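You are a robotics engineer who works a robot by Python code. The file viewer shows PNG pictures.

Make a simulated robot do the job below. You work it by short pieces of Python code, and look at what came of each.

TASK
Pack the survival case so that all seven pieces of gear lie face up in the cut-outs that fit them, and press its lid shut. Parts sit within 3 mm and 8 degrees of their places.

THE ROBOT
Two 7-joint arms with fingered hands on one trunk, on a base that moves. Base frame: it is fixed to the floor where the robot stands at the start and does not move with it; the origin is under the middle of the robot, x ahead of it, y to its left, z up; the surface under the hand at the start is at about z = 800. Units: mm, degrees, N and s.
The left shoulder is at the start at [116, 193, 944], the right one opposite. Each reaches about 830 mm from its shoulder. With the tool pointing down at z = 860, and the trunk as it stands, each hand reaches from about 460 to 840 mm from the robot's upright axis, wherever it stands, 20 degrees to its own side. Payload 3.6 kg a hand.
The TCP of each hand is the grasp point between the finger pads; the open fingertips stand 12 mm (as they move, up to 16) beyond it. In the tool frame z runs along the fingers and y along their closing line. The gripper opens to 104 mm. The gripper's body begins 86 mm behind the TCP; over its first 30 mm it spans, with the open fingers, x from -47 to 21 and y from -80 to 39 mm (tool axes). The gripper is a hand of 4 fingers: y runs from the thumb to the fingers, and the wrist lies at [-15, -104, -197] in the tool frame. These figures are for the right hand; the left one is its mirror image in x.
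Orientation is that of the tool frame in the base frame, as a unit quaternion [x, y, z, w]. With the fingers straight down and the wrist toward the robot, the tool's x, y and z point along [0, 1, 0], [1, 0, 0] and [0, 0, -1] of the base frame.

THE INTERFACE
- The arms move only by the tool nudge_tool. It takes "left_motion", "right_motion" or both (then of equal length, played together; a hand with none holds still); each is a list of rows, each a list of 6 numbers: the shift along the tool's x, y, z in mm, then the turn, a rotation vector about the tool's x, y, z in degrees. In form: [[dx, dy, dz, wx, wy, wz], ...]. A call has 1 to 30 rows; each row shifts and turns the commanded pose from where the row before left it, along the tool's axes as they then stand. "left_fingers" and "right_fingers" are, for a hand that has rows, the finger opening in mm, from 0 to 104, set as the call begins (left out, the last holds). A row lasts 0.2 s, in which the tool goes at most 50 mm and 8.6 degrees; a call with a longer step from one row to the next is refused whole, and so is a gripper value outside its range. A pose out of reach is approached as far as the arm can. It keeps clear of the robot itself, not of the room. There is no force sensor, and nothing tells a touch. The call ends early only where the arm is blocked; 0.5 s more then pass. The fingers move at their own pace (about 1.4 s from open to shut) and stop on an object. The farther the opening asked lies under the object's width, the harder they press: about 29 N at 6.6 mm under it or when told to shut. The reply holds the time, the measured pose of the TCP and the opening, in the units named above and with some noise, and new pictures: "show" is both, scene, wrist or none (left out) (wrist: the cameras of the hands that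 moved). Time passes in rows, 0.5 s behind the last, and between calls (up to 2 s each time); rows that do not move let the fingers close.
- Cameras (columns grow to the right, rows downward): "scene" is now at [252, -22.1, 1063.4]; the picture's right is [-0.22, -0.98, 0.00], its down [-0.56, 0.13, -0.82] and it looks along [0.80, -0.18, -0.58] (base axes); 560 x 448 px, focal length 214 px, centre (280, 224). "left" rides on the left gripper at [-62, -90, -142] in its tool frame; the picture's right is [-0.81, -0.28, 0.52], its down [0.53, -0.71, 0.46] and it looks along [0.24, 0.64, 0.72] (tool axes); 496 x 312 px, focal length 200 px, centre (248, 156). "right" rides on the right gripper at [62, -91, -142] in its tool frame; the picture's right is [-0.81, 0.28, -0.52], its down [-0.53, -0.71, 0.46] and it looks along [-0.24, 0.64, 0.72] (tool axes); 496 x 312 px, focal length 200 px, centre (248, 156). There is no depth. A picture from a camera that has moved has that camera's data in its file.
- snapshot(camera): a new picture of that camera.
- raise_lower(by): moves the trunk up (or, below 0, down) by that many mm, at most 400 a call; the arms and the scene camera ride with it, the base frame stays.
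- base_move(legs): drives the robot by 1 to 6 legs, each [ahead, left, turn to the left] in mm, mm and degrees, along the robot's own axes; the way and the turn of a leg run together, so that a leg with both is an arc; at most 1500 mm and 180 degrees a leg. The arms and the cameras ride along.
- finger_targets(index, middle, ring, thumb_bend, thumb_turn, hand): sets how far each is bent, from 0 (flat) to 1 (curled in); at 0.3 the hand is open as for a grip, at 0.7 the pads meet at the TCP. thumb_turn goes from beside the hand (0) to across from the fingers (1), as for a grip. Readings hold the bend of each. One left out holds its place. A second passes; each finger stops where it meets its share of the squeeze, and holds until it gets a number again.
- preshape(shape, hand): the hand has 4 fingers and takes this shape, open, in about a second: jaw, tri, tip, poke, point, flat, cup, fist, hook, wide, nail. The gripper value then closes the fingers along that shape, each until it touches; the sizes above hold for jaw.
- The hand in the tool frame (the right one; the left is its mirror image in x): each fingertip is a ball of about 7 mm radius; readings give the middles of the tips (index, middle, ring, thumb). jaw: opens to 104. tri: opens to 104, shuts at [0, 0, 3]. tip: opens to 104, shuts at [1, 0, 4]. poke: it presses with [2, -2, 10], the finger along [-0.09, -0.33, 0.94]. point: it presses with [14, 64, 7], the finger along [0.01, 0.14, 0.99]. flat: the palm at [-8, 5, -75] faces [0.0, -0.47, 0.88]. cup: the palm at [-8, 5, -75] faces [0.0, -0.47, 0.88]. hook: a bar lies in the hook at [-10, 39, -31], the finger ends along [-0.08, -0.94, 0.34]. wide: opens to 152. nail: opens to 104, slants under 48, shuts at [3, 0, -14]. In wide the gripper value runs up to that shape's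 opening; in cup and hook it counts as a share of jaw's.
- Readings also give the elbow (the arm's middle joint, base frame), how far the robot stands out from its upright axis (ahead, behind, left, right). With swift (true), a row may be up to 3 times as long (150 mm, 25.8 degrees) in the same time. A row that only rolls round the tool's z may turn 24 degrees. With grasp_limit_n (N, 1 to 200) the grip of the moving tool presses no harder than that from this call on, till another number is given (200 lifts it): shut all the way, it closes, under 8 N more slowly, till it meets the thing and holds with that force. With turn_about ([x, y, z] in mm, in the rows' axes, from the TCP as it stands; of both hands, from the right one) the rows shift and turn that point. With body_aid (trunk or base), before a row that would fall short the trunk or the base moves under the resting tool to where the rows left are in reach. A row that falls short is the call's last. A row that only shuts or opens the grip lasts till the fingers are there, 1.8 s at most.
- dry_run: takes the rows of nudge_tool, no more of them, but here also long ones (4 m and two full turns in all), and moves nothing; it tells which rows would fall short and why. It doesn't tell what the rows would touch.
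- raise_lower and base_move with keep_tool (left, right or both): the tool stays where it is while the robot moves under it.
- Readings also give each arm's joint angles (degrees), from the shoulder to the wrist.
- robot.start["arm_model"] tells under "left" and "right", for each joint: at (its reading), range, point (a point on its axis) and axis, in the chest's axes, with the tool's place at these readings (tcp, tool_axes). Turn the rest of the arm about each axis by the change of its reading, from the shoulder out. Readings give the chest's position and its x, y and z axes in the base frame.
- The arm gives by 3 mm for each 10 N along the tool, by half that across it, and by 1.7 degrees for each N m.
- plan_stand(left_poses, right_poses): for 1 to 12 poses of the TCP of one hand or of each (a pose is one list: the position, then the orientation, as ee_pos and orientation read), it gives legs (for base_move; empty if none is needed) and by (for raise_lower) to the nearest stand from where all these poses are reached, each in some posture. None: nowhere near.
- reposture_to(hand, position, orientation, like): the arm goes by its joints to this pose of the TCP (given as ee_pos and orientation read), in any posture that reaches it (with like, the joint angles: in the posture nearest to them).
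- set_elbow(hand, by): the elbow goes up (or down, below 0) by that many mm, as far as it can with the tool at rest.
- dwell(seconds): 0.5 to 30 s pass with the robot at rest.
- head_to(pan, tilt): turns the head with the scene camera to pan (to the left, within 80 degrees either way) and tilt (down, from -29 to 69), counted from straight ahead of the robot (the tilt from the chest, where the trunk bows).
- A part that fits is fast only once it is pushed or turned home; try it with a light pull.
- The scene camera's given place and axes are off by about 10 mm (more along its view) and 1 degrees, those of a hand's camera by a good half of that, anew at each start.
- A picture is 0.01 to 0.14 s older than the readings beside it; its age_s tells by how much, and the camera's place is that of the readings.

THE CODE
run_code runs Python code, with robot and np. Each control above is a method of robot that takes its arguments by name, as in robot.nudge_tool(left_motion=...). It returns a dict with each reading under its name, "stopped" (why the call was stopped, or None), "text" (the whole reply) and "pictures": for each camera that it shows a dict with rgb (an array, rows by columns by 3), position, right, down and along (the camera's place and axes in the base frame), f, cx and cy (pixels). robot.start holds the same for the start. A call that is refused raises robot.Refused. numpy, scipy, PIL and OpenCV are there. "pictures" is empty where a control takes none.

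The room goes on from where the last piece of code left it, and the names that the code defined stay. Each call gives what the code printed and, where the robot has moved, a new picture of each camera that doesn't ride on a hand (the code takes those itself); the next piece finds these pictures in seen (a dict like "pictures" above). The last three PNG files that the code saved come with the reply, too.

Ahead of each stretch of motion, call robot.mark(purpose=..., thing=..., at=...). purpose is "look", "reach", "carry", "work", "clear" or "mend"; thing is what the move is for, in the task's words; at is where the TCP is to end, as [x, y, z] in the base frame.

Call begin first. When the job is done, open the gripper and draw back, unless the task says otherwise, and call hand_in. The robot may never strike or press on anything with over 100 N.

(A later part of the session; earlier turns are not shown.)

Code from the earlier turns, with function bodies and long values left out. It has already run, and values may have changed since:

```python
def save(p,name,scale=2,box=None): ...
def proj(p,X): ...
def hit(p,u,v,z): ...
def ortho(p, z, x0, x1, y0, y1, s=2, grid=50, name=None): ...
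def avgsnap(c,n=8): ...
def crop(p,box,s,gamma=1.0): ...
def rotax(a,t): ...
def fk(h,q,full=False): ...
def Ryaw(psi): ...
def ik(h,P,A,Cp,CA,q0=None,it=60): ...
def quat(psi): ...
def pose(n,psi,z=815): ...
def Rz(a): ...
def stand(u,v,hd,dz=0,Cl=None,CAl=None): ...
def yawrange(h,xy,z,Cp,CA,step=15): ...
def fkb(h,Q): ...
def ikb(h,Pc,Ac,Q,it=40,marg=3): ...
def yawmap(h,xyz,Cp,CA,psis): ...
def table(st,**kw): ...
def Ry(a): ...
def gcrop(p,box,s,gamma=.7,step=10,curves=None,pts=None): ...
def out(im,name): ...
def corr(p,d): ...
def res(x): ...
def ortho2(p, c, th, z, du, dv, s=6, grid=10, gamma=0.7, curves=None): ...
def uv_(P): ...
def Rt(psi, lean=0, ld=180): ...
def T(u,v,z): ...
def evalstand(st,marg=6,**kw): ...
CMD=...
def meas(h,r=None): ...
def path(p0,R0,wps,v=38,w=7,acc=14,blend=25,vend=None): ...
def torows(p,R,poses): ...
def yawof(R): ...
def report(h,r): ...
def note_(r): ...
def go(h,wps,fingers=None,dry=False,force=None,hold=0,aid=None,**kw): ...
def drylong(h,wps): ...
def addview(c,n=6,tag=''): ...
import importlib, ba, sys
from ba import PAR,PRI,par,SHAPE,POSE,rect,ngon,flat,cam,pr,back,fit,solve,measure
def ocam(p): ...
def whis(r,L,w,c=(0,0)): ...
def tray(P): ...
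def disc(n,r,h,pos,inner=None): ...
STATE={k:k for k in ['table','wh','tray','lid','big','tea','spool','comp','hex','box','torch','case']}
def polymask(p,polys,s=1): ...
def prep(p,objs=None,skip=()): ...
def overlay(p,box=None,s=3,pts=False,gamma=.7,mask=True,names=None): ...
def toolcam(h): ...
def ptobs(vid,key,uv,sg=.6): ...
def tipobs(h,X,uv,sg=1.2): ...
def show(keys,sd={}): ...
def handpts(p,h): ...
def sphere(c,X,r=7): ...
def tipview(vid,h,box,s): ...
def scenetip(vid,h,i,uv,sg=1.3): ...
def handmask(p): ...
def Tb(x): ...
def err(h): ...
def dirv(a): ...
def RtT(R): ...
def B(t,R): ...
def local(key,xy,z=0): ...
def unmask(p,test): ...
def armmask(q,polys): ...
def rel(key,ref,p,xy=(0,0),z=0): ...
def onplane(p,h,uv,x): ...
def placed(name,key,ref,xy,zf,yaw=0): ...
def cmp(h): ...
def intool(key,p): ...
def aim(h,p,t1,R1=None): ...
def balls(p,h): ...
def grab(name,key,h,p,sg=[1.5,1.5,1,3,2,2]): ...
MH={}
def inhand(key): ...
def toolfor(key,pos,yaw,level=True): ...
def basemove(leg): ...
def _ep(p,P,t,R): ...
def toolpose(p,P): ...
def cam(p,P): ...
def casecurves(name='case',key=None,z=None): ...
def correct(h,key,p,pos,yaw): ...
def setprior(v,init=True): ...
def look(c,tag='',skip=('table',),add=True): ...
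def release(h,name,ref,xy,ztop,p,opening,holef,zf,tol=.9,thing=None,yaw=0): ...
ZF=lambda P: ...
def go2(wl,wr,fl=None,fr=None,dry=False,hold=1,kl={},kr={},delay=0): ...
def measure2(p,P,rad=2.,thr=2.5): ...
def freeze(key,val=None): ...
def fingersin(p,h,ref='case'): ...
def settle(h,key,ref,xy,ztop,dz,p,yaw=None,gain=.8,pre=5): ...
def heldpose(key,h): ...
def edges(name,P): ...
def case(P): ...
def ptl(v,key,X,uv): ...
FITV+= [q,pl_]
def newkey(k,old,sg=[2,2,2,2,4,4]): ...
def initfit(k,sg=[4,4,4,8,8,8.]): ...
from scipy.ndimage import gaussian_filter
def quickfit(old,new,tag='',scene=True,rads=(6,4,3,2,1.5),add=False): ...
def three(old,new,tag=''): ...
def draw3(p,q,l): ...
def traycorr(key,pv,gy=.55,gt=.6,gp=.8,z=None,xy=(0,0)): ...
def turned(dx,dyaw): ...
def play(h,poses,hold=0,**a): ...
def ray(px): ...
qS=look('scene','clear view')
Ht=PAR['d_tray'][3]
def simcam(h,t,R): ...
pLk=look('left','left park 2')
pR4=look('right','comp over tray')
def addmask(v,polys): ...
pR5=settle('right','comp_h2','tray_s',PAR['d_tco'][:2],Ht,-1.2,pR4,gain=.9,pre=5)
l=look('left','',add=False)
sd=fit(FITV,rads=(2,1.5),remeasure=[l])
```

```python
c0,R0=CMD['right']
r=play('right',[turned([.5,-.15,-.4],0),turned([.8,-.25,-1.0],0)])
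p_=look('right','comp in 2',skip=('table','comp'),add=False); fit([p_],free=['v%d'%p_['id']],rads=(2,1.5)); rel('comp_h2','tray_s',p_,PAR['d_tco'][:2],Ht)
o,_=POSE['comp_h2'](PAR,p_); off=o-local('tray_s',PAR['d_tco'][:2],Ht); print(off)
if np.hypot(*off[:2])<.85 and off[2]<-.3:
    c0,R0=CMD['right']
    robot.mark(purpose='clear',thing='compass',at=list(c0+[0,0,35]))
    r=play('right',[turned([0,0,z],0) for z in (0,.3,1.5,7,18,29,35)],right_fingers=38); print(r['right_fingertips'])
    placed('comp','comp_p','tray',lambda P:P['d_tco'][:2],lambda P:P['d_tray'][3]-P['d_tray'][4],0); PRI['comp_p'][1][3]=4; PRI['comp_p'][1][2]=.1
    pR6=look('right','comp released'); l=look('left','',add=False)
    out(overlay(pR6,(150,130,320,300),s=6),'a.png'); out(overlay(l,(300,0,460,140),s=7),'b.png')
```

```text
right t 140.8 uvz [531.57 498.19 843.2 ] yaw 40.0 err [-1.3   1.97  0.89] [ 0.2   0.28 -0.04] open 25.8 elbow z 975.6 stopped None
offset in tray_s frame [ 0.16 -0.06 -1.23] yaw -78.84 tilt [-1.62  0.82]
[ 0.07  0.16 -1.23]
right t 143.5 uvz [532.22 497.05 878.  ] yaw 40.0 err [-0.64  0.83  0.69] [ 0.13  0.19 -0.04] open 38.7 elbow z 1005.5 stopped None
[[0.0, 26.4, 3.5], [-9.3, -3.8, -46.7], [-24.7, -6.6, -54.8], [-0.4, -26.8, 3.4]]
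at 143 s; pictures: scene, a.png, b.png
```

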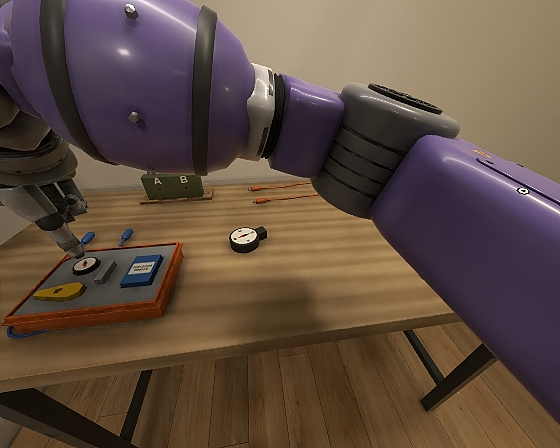

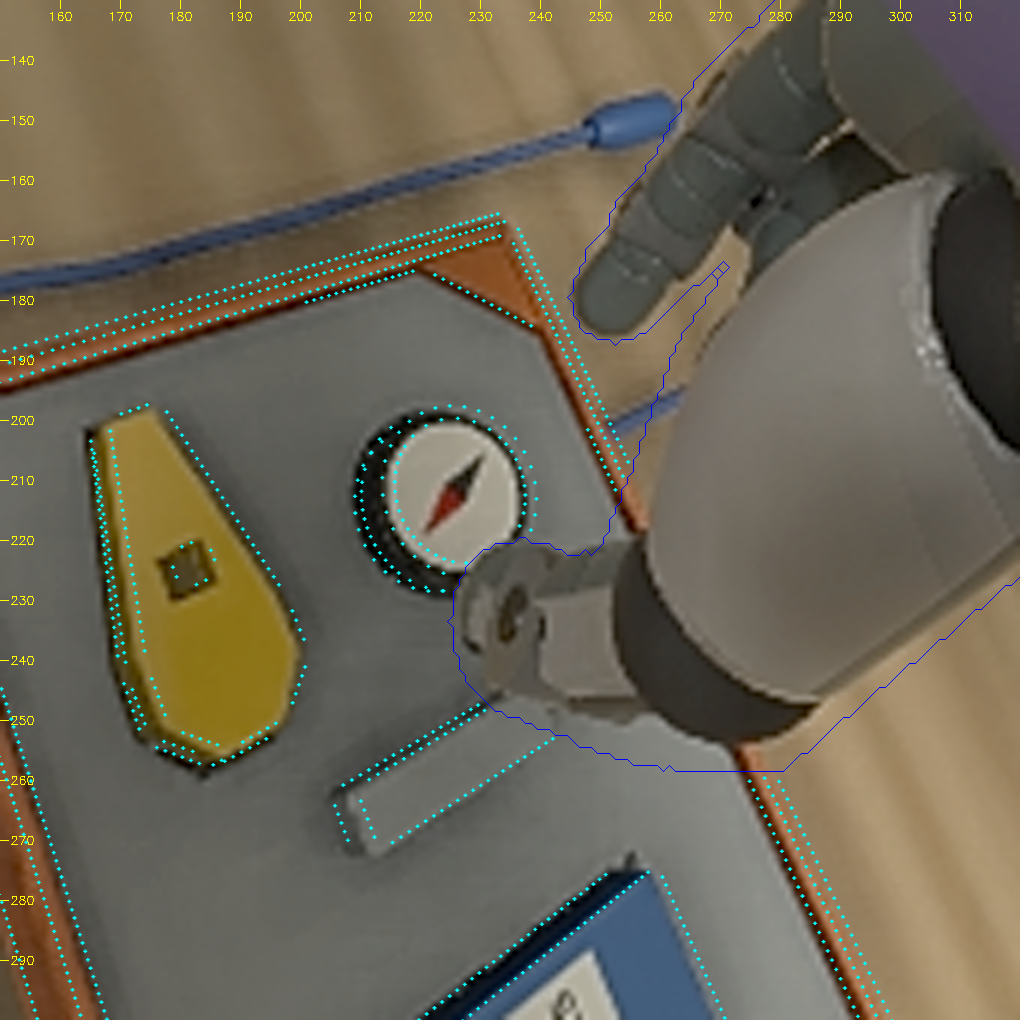

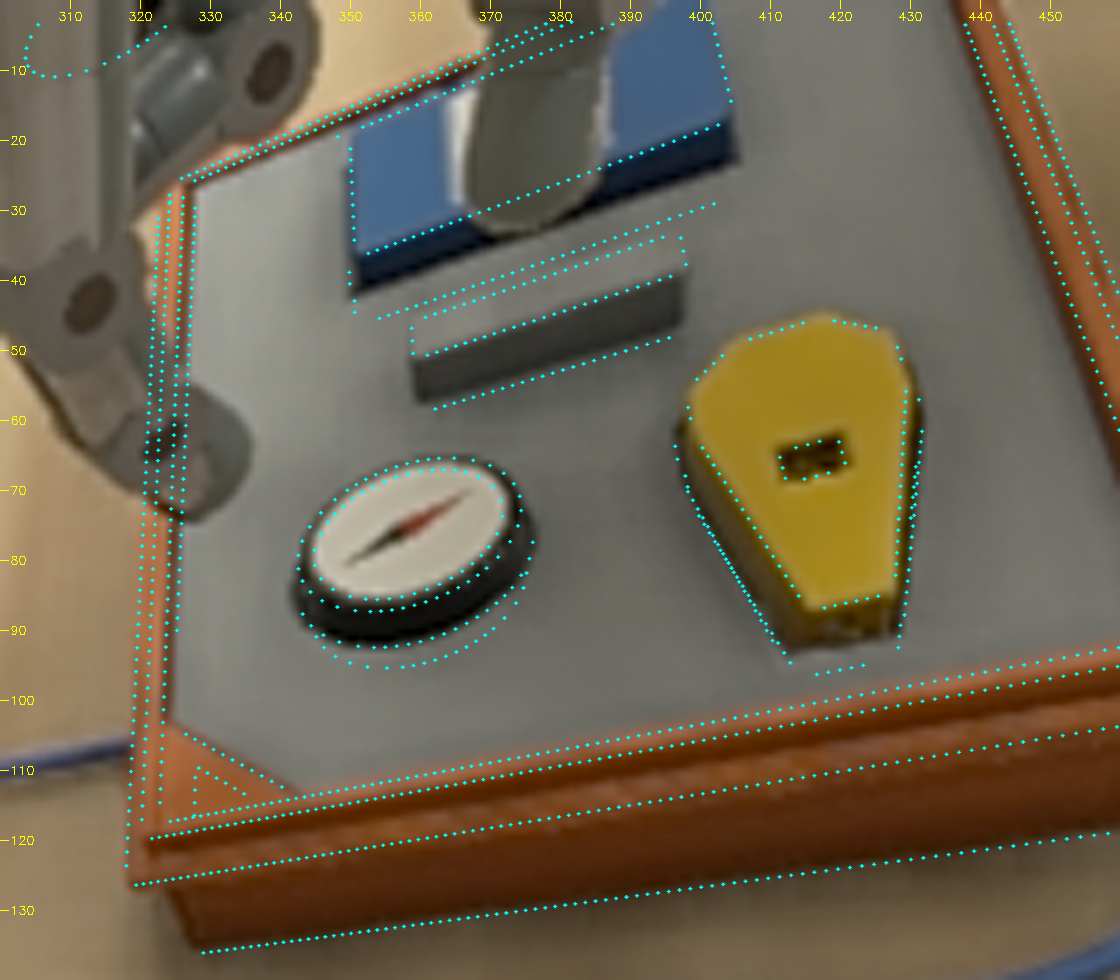

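```python
l['mask']=l['mask'].astype(bool); addmask(l,[[(290,0),(347,0),(347,20),(325,30),(324,50),(338,60),(338,76),(315,76),(295,45)],[(364,0),(390,0),(389,32),(375,36),(364,32)]])
FITV.append(l)
sd=fit(FITV,rads=(2.5,2,1.5),remeasure=[pR6,l]); show(['comp_p','box_p','wh_p','tray_s','case2','d_case','d_fl','d_lid','lid','zt'],sd)
out(overlay(l,(320,30,440,110),s=9),'a.png'); out(gcrop(pLk,(310,80,490,145),8,.55,10),'b.png'); out(gcrop(qS,(410,195,560,275),9,.7,10),'c.png')
```

```text
comp_p    [ 0.15  0.33 -0.    0.07  0.32 -0.65] +- [0.22 0.19 0.1  0.21 0.82 0.81]
box_p     [  0.29   0.47 -89.73   0.11  -0.19   0.63] +- [0.1  0.09 0.17 0.13 0.23 0.25]
wh_p      [-0.16 -0.54  1.39  0.05 -0.61 -0.25] +- [0.11 0.08 0.1  0.2  0.32 0.13]
tray_s    [-0.38  0.09 89.57  0.16 -0.08  0.04] +- [0.04 0.04 0.04 0.07 0.05 0.06]
case2     [511.79 460.69  -0.87] +- [0.12 0.1  0.03]
d_case    [55.13 80.14  2.63 33.3  11.67  6.94] +- [0.02 0.03 0.01 0.03 0.04 0.06]
d_fl      [ 6.4  27.23] +- [0.01 0.04]
d_lid     [61.29 86.43 17.19] +- [0.05 0.07 0.05]
lid       [ 539.18 -190.36   -0.36] +- [0.26 0.24 0.04]
zt        [798.87] +- [0.15]
at 143 s; pictures: a.png, b.png, c.png
```

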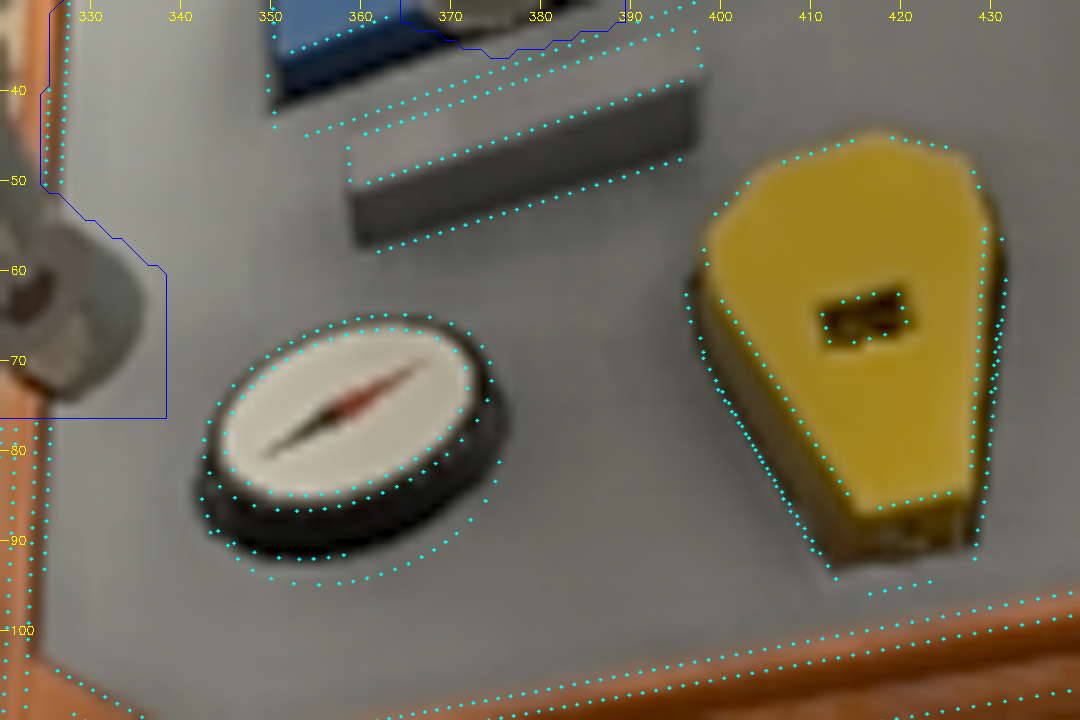

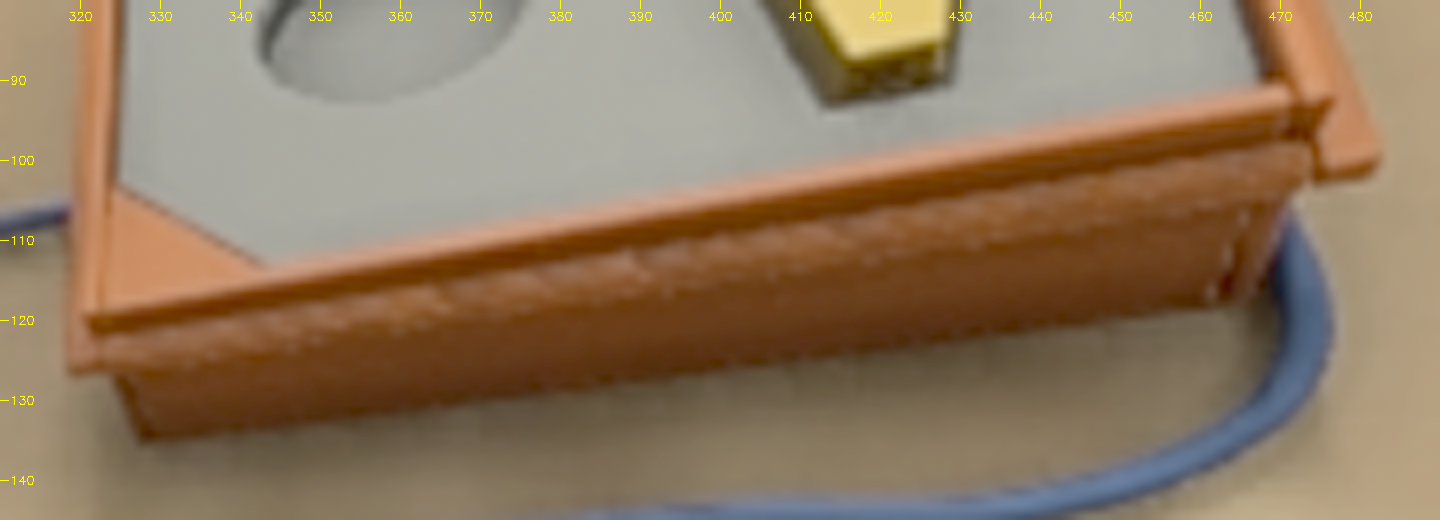

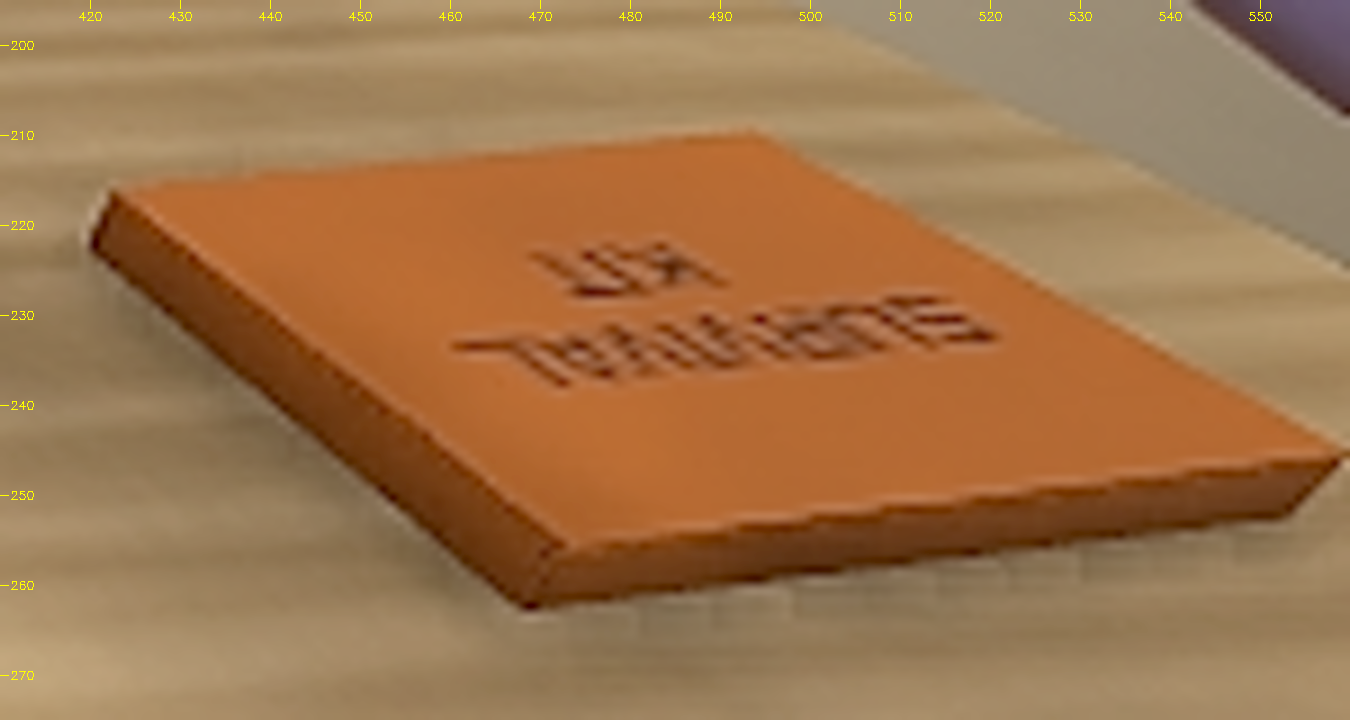

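```python
zt=PAR['zt'][0]; lu,lv,ly=PAR['lid'][:3]
Rlid=Rt(ly)
gp=np.array([lu,lv,0])+Rz(ly)@np.array([0,3,0])
hov=T(gp[0],gp[1],zt+42)
wps=[(T(535,430,895),Rt(34)),(T(gp[0],gp[1]+70,872),Rt(ly+2)),(hov,Rlid)]
kw=dict(v=44,acc=13,vend=8,blend=30)
go('right',wps,dry=True,**kw)
cc=PAR['case2']
drylong('right',[(T(535,200,880),Rt(15)),(hov,Rlid),(T(gp[0],gp[1],zt+8),Rlid),(T(gp[0],gp[1],zt+85),Rlid),(T(525,150,zt+85),Rt(0)),(T(cc[0],cc[1]+3,zt+75),Rt(-1)),(T(cc[0],cc[1]+3,zt+35),Rt(-1))])
```

```text
20 every row is in reach
right fingertips at the last pose, as now bent (base frame): [[460.0, -376.0, 836.0], [429.0, -373.0, 887.0], [420.0, -387.0, 895.0], [410.0, -356.0, 837.0]]
every row is in reach
right fingertips at the last pose, as now bent (base frame): [[668.0, 241.0, 831.0], [637.0, 244.0, 882.0], [628.0, 230.0, 890.0], [619.0, 261.0, 832.0]]
at 143 s; pictures: scene
```

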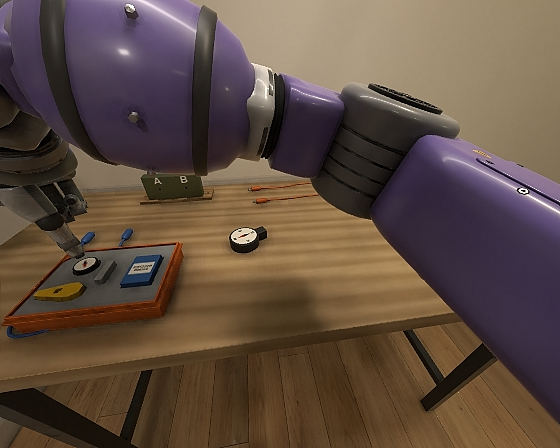

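```python
robot.mark(purpose='reach',thing='lid',at=list(T(gp[0],gp[1],zt+9)))
r=note_(robot.preshape(shape='wide',hand='right')); print(r['right_shape'],r['right_opening'],r['right_fingertips'],r['stopped'])
r=go('right',wps,fingers=137,hold=0,**kw); print(r['right_fingertips'])
pD=look('right','over lid'); qD=look('scene','over lid',add=False); lD=look('left','tray full')
out(overlay(pD,s=3),'a.png'); out(overlay(qD,(340,40,560,300),s=4),'b.png')
```

```text
wide 149.3 [[5.1, 80.5, -13.3], [-10.1, 82.4, -11.9], [-27.7, 79.1, -14.4], [-0.8, -81.7, -11.7]] None
right t 148.9 uvz [ 537.89 -185.46  840.6 ] yaw -0.2 err [-1.31  1.91 -0.27] [0.44 0.16 0.17] open 137.9 elbow z 955.6 stopped None
[[5.8, 75.4, -7.8], [-10.9, 75.0, -6.7], [-28.2, 75.9, -10.5], [-0.1, -76.7, -7.5]]
at 149 s; pictures: scene, a.png, b.png
```

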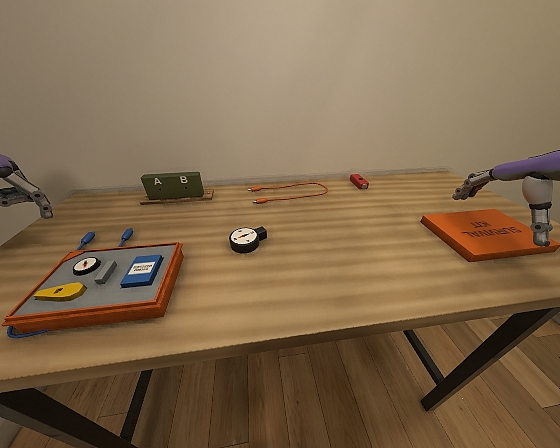

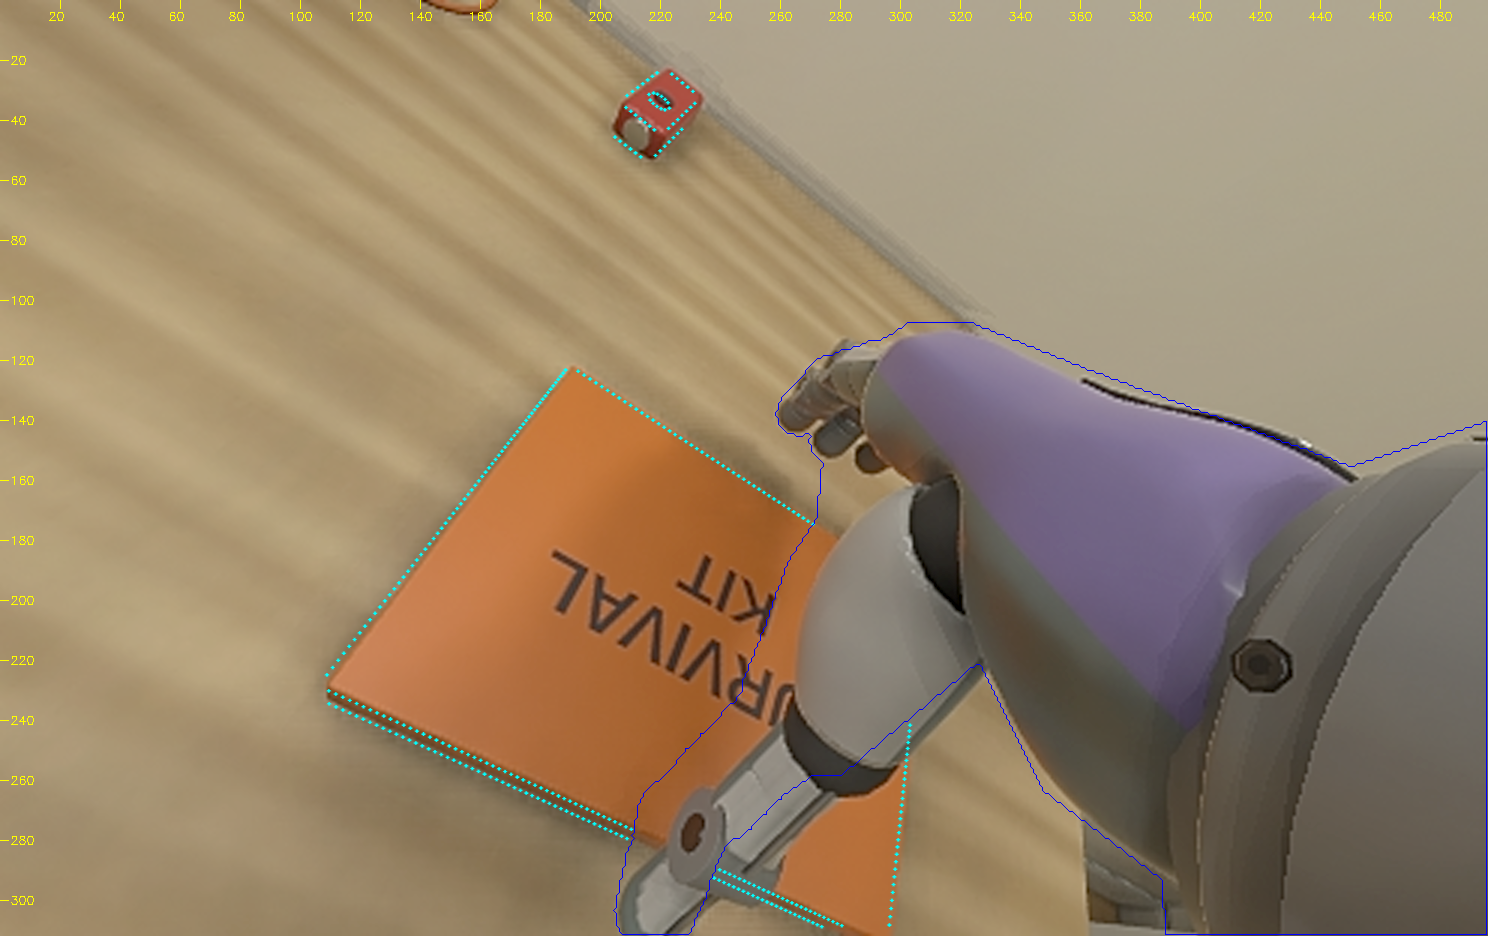

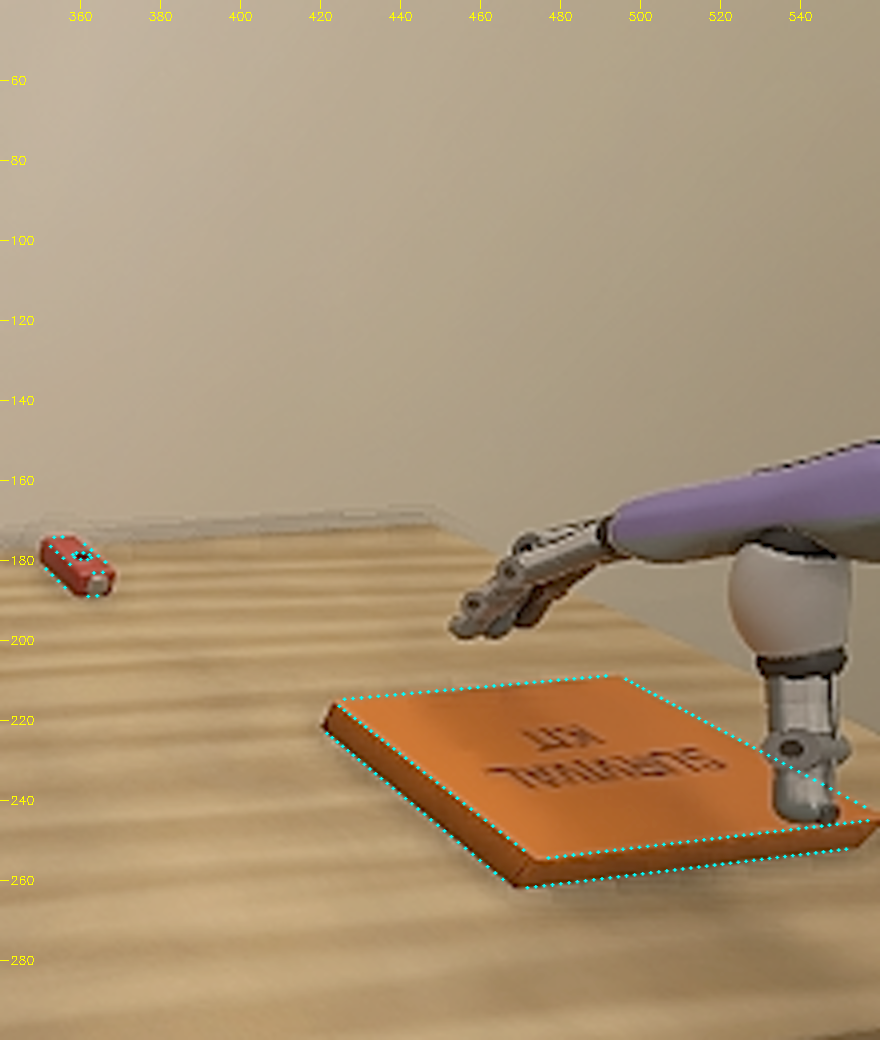

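```python
THUMB=[(318,200),(326,225),(300,262),(283,272),(262,292),(263,304),(245,306),(232,312),(200,312),(205,292),(220,278),(222,262),(258,238),(262,200)]
pD['mask']=pD['mask'].astype(bool); addmask(pD,[THUMB])
qD['mask']=polymask(qD,[[(445,170),(560,140),(560,200),(556,246),(530,247),(520,205),(448,205)],[(0,150),(60,180),(60,222),(0,215)]]); FITV.append(qD)
sd=fit(FITV,rads=(2.5,2,1.5),remeasure=[pD,qD,lD]); show(['lid','d_lid','zt','v%d'%pD['id'],'comp_p','box_p','wh_p','tray_s','case2','torch2'],sd); intool('lid',pD); balls(pD,'right')
print('fit-cmd',ba.toolpose(pD,PAR)[0]-uv_(CMD['right'][0]))
t0,R0_=ba.toolpose(pD,PAR); print('tool axes',R0_.round(4))
out(overlay(pD,(90,100,330,312),s=5),'a.png')
```

```text
lid       [ 539.28 -190.52   -0.34] +- [0.23 0.23 0.03]
d_lid     [61.32 86.43 17.2 ] +- [0.05 0.06 0.05]
zt        [798.89] +- [0.15]
v125      [-1.35  1.38 -0.72 -0.12  0.01 -0.08] +- [0.23 0.21 0.18 0.1  0.08 0.05]
comp_p    [ 0.02  0.43 -0.   -0.07  0.92  0.27] +- [0.15 0.15 0.1  0.15 0.6  0.53]
box_p     [  0.38   0.44 -89.73   0.02  -0.18   0.44] +- [0.09 0.08 0.16 0.12 0.19 0.21]
wh_p      [-0.11 -0.54  1.41  0.03 -0.56 -0.28] +- [0.11 0.08 0.1  0.2  0.3  0.12]
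tray_s    [-0.43  0.04 89.56  0.22 -0.09  0.01] +- [0.04 0.04 0.04 0.07 0.04 0.06]
case2     [511.78 460.66  -0.87] +- [0.12 0.1  0.02]
torch2    [801.64 -57.99  -0.58] +- [0.39 0.27 0.51]
lid in tool frame [-4.62  1.18 40.41] tool [ 538.28 -185.91  839.31]
ball centres [[ 613.74 -180.6   846.83]
 [ 461.61 -185.53  847.09]] over table [47.94 48.2 ]
fit-cmd [-0.92  1.45 -1.57]
tool axes [[ 0.01  1.   -0.  ]
 [ 1.   -0.01  0.  ]
 [ 0.   -0.   -1.  ]]
at 149 s; pictures: a.png
```

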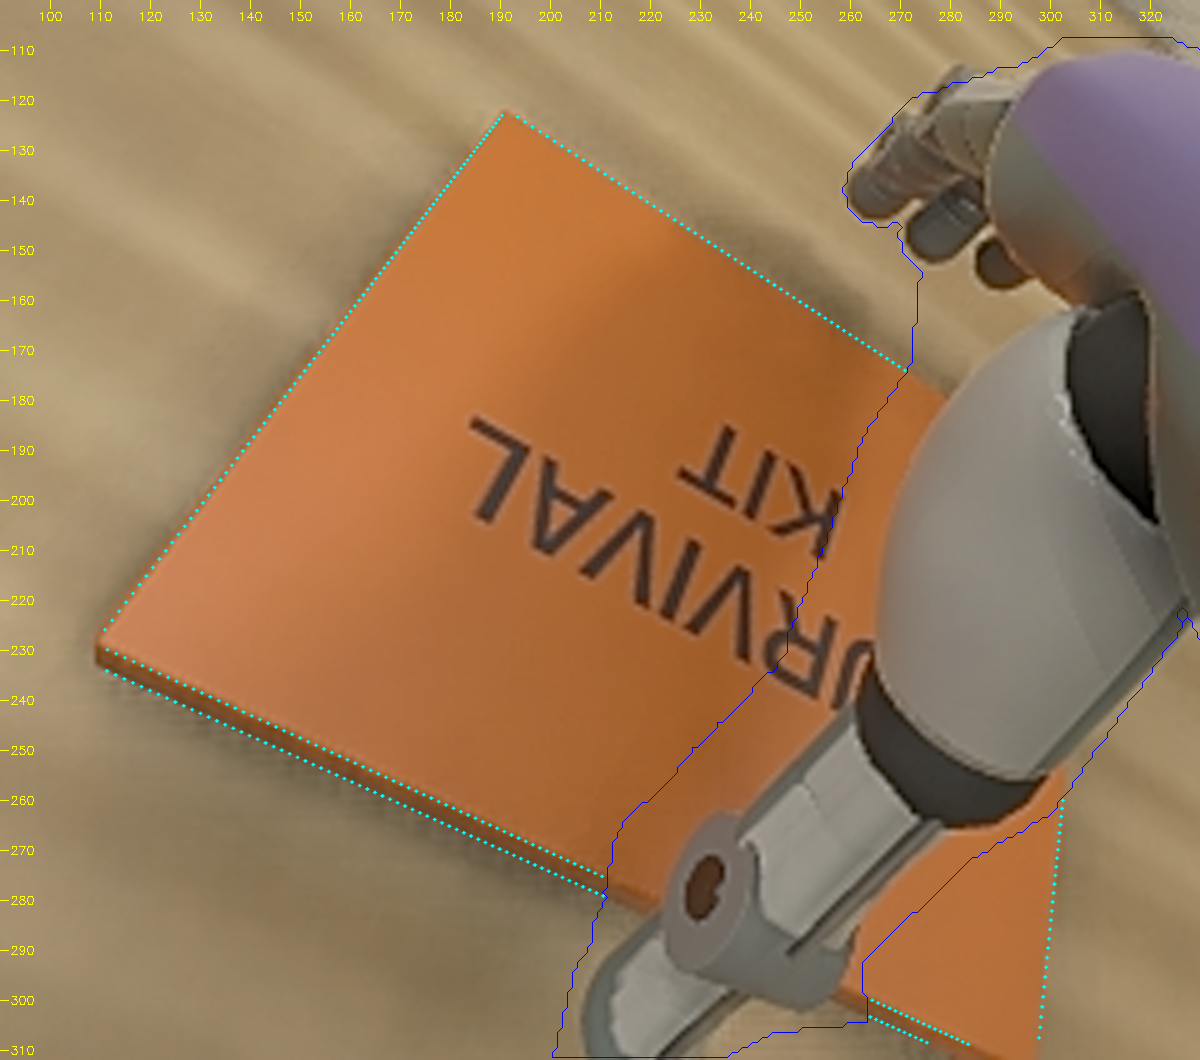

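```python
t1=t0+R0_@np.array([-2.4,1.7,0]); t1[2]=t0[2]-31.2
P1,R1=aim('right',pD,t1)
r=go('right',[(P1+[0,0,14],R1),(P1,R1)],v=10,acc=5,vend=2.5,blend=6,fingers=132); print(r['right_fingertips'])
pD2=look('right','at lid'); pD2['mask']=pD2['mask'].astype(bool); addmask(pD2,[THUMB]); qD2=look('scene','',add=False)
sd=fit(FITV,rads=(2,1.5),remeasure=[pD2]); intool('lid',pD2); balls(pD2,'right')
out(overlay(pD2,(70,80,350,312),s=4),'a.png'); out(overlay(qD2,(410,170,560,280),s=8),'b.png')
```

```text
right t 150.4 uvz [ 540.48 -188.32  810.9 ] yaw -0.2 err [-0.4   1.46  1.23] [0.41 0.   0.17] open 132.3 elbow z 954.2 stopped None
[[5.9, 72.5, -6.1], [-11.0, 72.6, -5.3], [-28.1, 73.9, -8.7], [0.4, -73.4, -6.7]]
lid in tool frame [-1.3  -0.7  10.43] tool [ 540.03 -189.24  809.31]
ball centres [[ 612.58 -183.83  815.21]
 [ 466.65 -188.34  816.22]] over table [16.33 17.34]
at 150 s; pictures: scene, a.png, b.png
```

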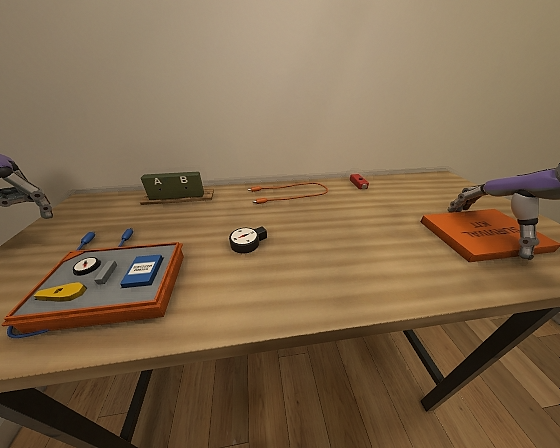

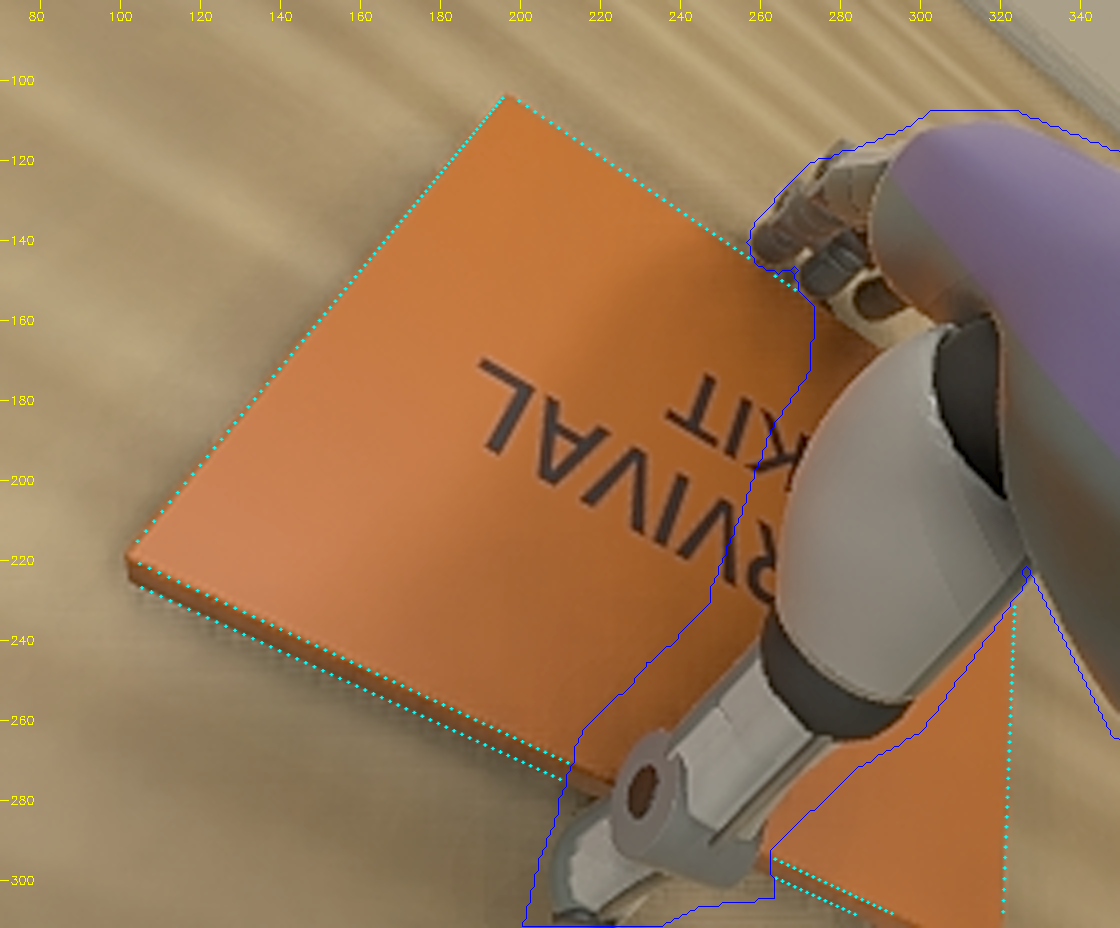

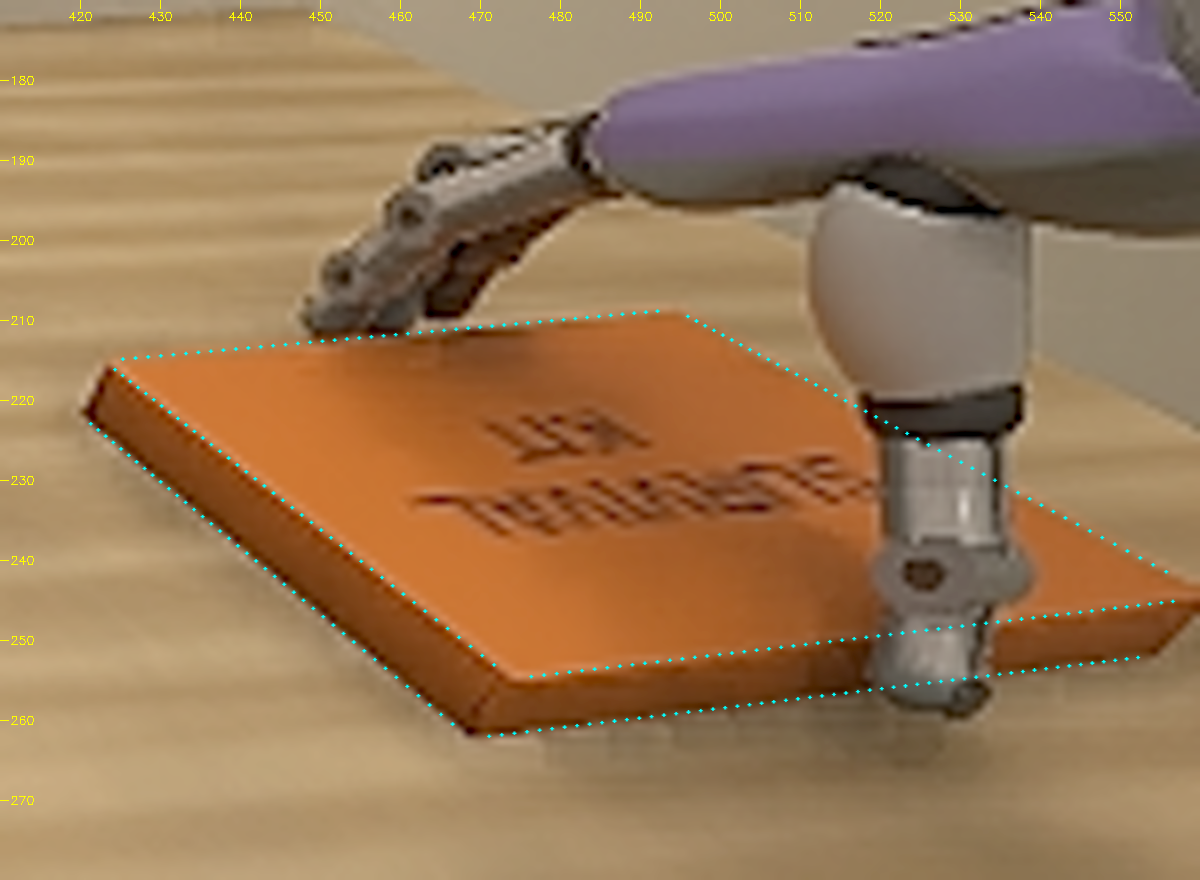

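```python
c0,R0=CMD['right']
r=play('right',[turned([0,.3,-1.3],0),turned([0,.5,-2.3],0)])
pD3=look('right','at lid 2'); pD3['mask']=pD3['mask'].astype(bool); addmask(pD3,[THUMB])
fit([pD3],free=['v%d'%pD3['id']],rads=(2,1.5)); intool('lid',pD3); X=balls(pD3,'right')
r=go('right',[],fingers=0,force=15,hold=4); print(r['right_fingertips'])
grab('lid','lid_h','right',pD3,sg=[1.5,3,1,3,1,1])
pD4=look('right','lid gripped'); pD4['mask']=pD4['mask'].astype(bool); addmask(pD4,[THUMB]); qD4=look('scene','',add=False); qD4['with']={'right':pD4}
qD4['mask']=polymask(qD4,[[(445,170),(560,140),(560,200),(541,200),(541,262),(514,262),(508,205),(466,215),(445,215)],[(0,150),(60,180),(60,222),(0,215)]])
out(overlay(pD4,(70,80,350,312),s=4),'a.png'); out(overlay(qD4,(410,170,560,280),s=8),'b.png')
```

```text
right t 151.1 uvz [ 540.3  -186.99  807.6 ] yaw -0.2 err [-0.59  2.28  0.23] [0.44 0.16 0.17] open 132.3 elbow z 954.2 stopped None
lid in tool frame [-2.54 -0.62  7.45] tool [ 539.96 -187.99  806.33]
ball centres [[ 612.52 -182.59  812.19]
 [ 466.59 -187.1   813.28]] over table [13.31 14.4 ]
right t 152.8 uvz [ 539.47 -187.63  809.5 ] yaw -0.2 err [-1.41  1.64  2.13] [0.41 0.   0.17] open 121.2 elbow z 954.2 stopped None
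[[5.3, 66.8, -2.3], [-10.4, 64.6, 0.5], [-27.0, 65.2, -1.7], [0.8, -67.2, -2.7]]
lid_h [-2.54 -0.62  7.45  0.    0.    0.  ]
at 153 s; pictures: scene, a.png, b.png
```

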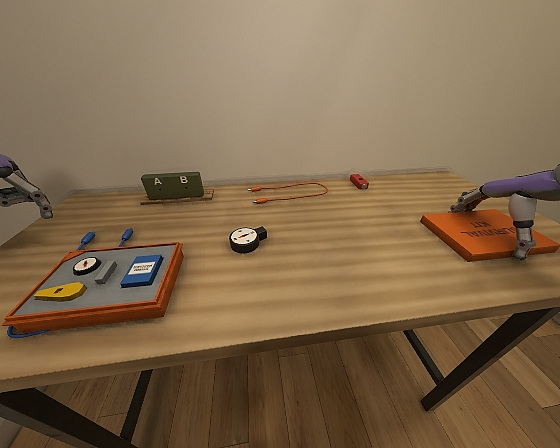

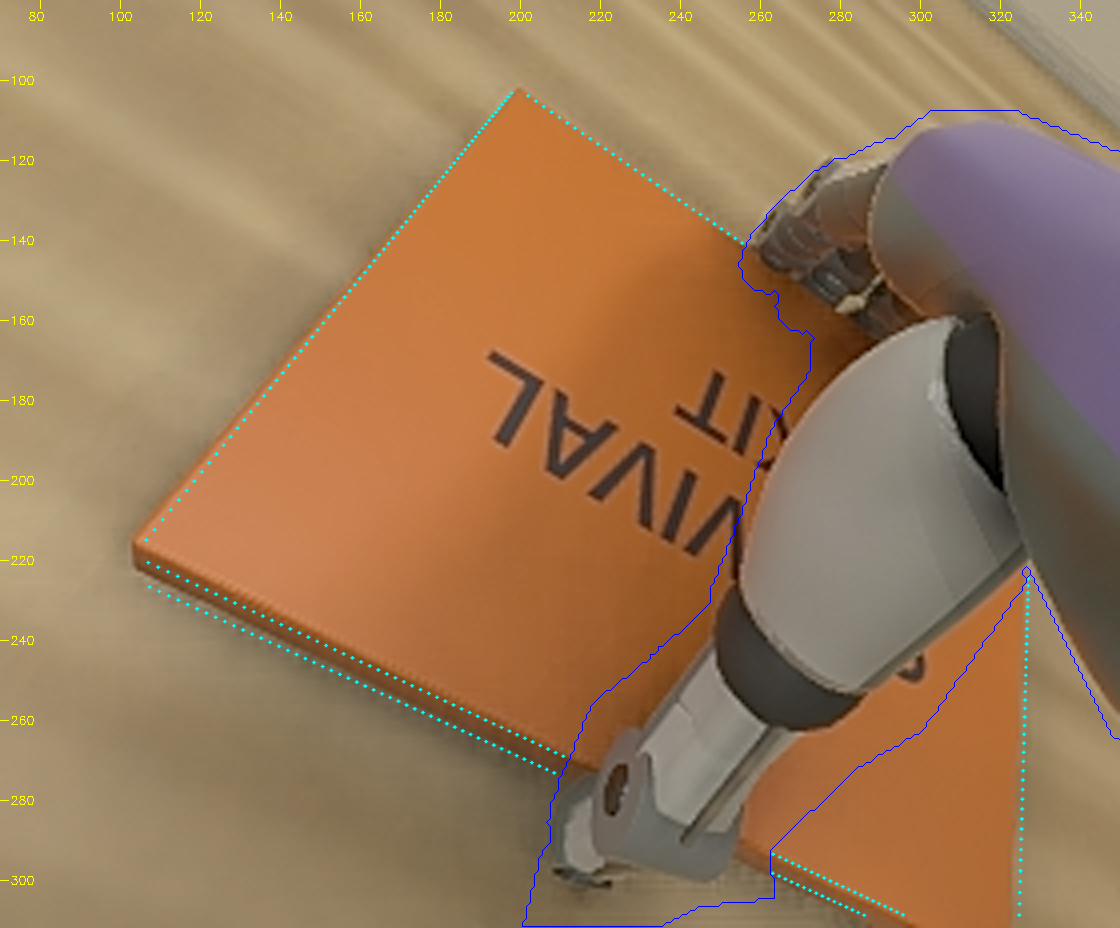

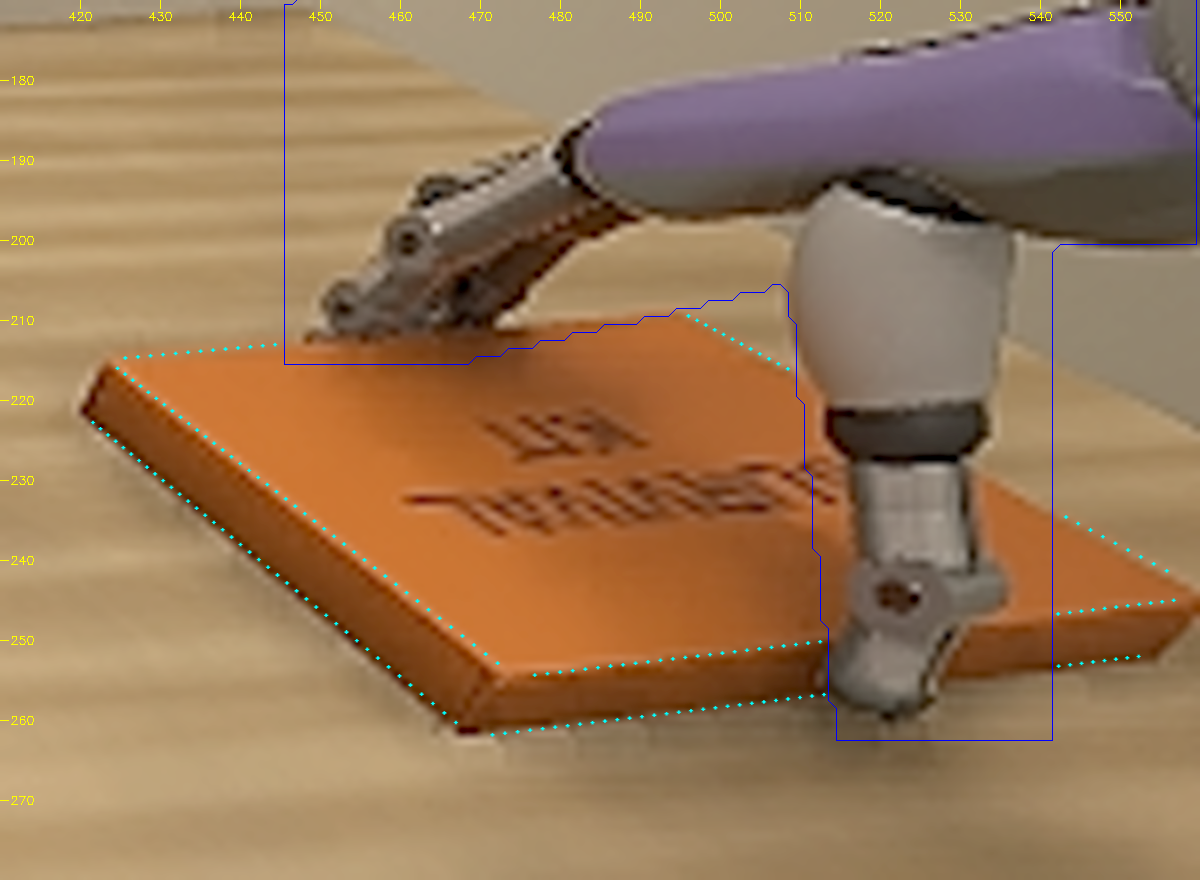

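```python
c0,R0=CMD['right']
robot.mark(purpose='carry',thing='lid',at=list(T(cc[0],cc[1]+2,zt+36)))
r=play('right',[turned([0,0,z],0) for z in (2,5,10,16,21,24)],hold=1); print(r['right_fingertips'])
def newlid(k,old,sg=[2,3,2,3,3,3]):
    par(k,PAR[old].copy(),sg); MH[k]=MH['lid_h']; ba.HELD[k]='right'; heldpose(k,'right'); STATE['lid']=k
FITV.remove(pD4) if False else None
FITV[:]=[v for v in FITV if v['id']!=pD4['id']]
newlid('lid_h2','lid_h'); PAR['lid_h2'][2]+=1.5
THUMB2=[(318,200),(326,225),(300,245),(278,264),(258,280),(257,296),(248,303),(205,304),(205,275),(220,260),(245,235),(250,200)]
pD5=look('right','lid lifted'); pD5['mask']=pD5['mask'].astype(bool); addmask(pD5,[THUMB2]); qD5=look('scene','',add=False); qD5['with']={'right':pD5}
qD5['mask']=polymask(qD5,[[(445,150),(560,120),(560,195),(552,195),(552,255),(522,255),(515,195),(476,206),(450,206)],[(0,150),(60,180),(60,222),(0,215)]])
out(overlay(pD5,(70,80,350,312),s=4),'a.png'); out(overlay(qD5,(410,160,560,270),s=8),'b.png')
```

```text
right t 154.2 uvz [ 538.62 -187.64  829.9 ] yaw -0.2 err [-2.27  1.63 -1.47] [0.41 0.   0.17] open 119.1 elbow z 956.4 stopped None
[[5.9, 64.9, -3.0], [-10.8, 63.3, 0.5], [-26.5, 64.5, -2.5], [-0.5, -69.4, -2.7]]
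at 154 s; pictures: scene, a.png, b.png
```

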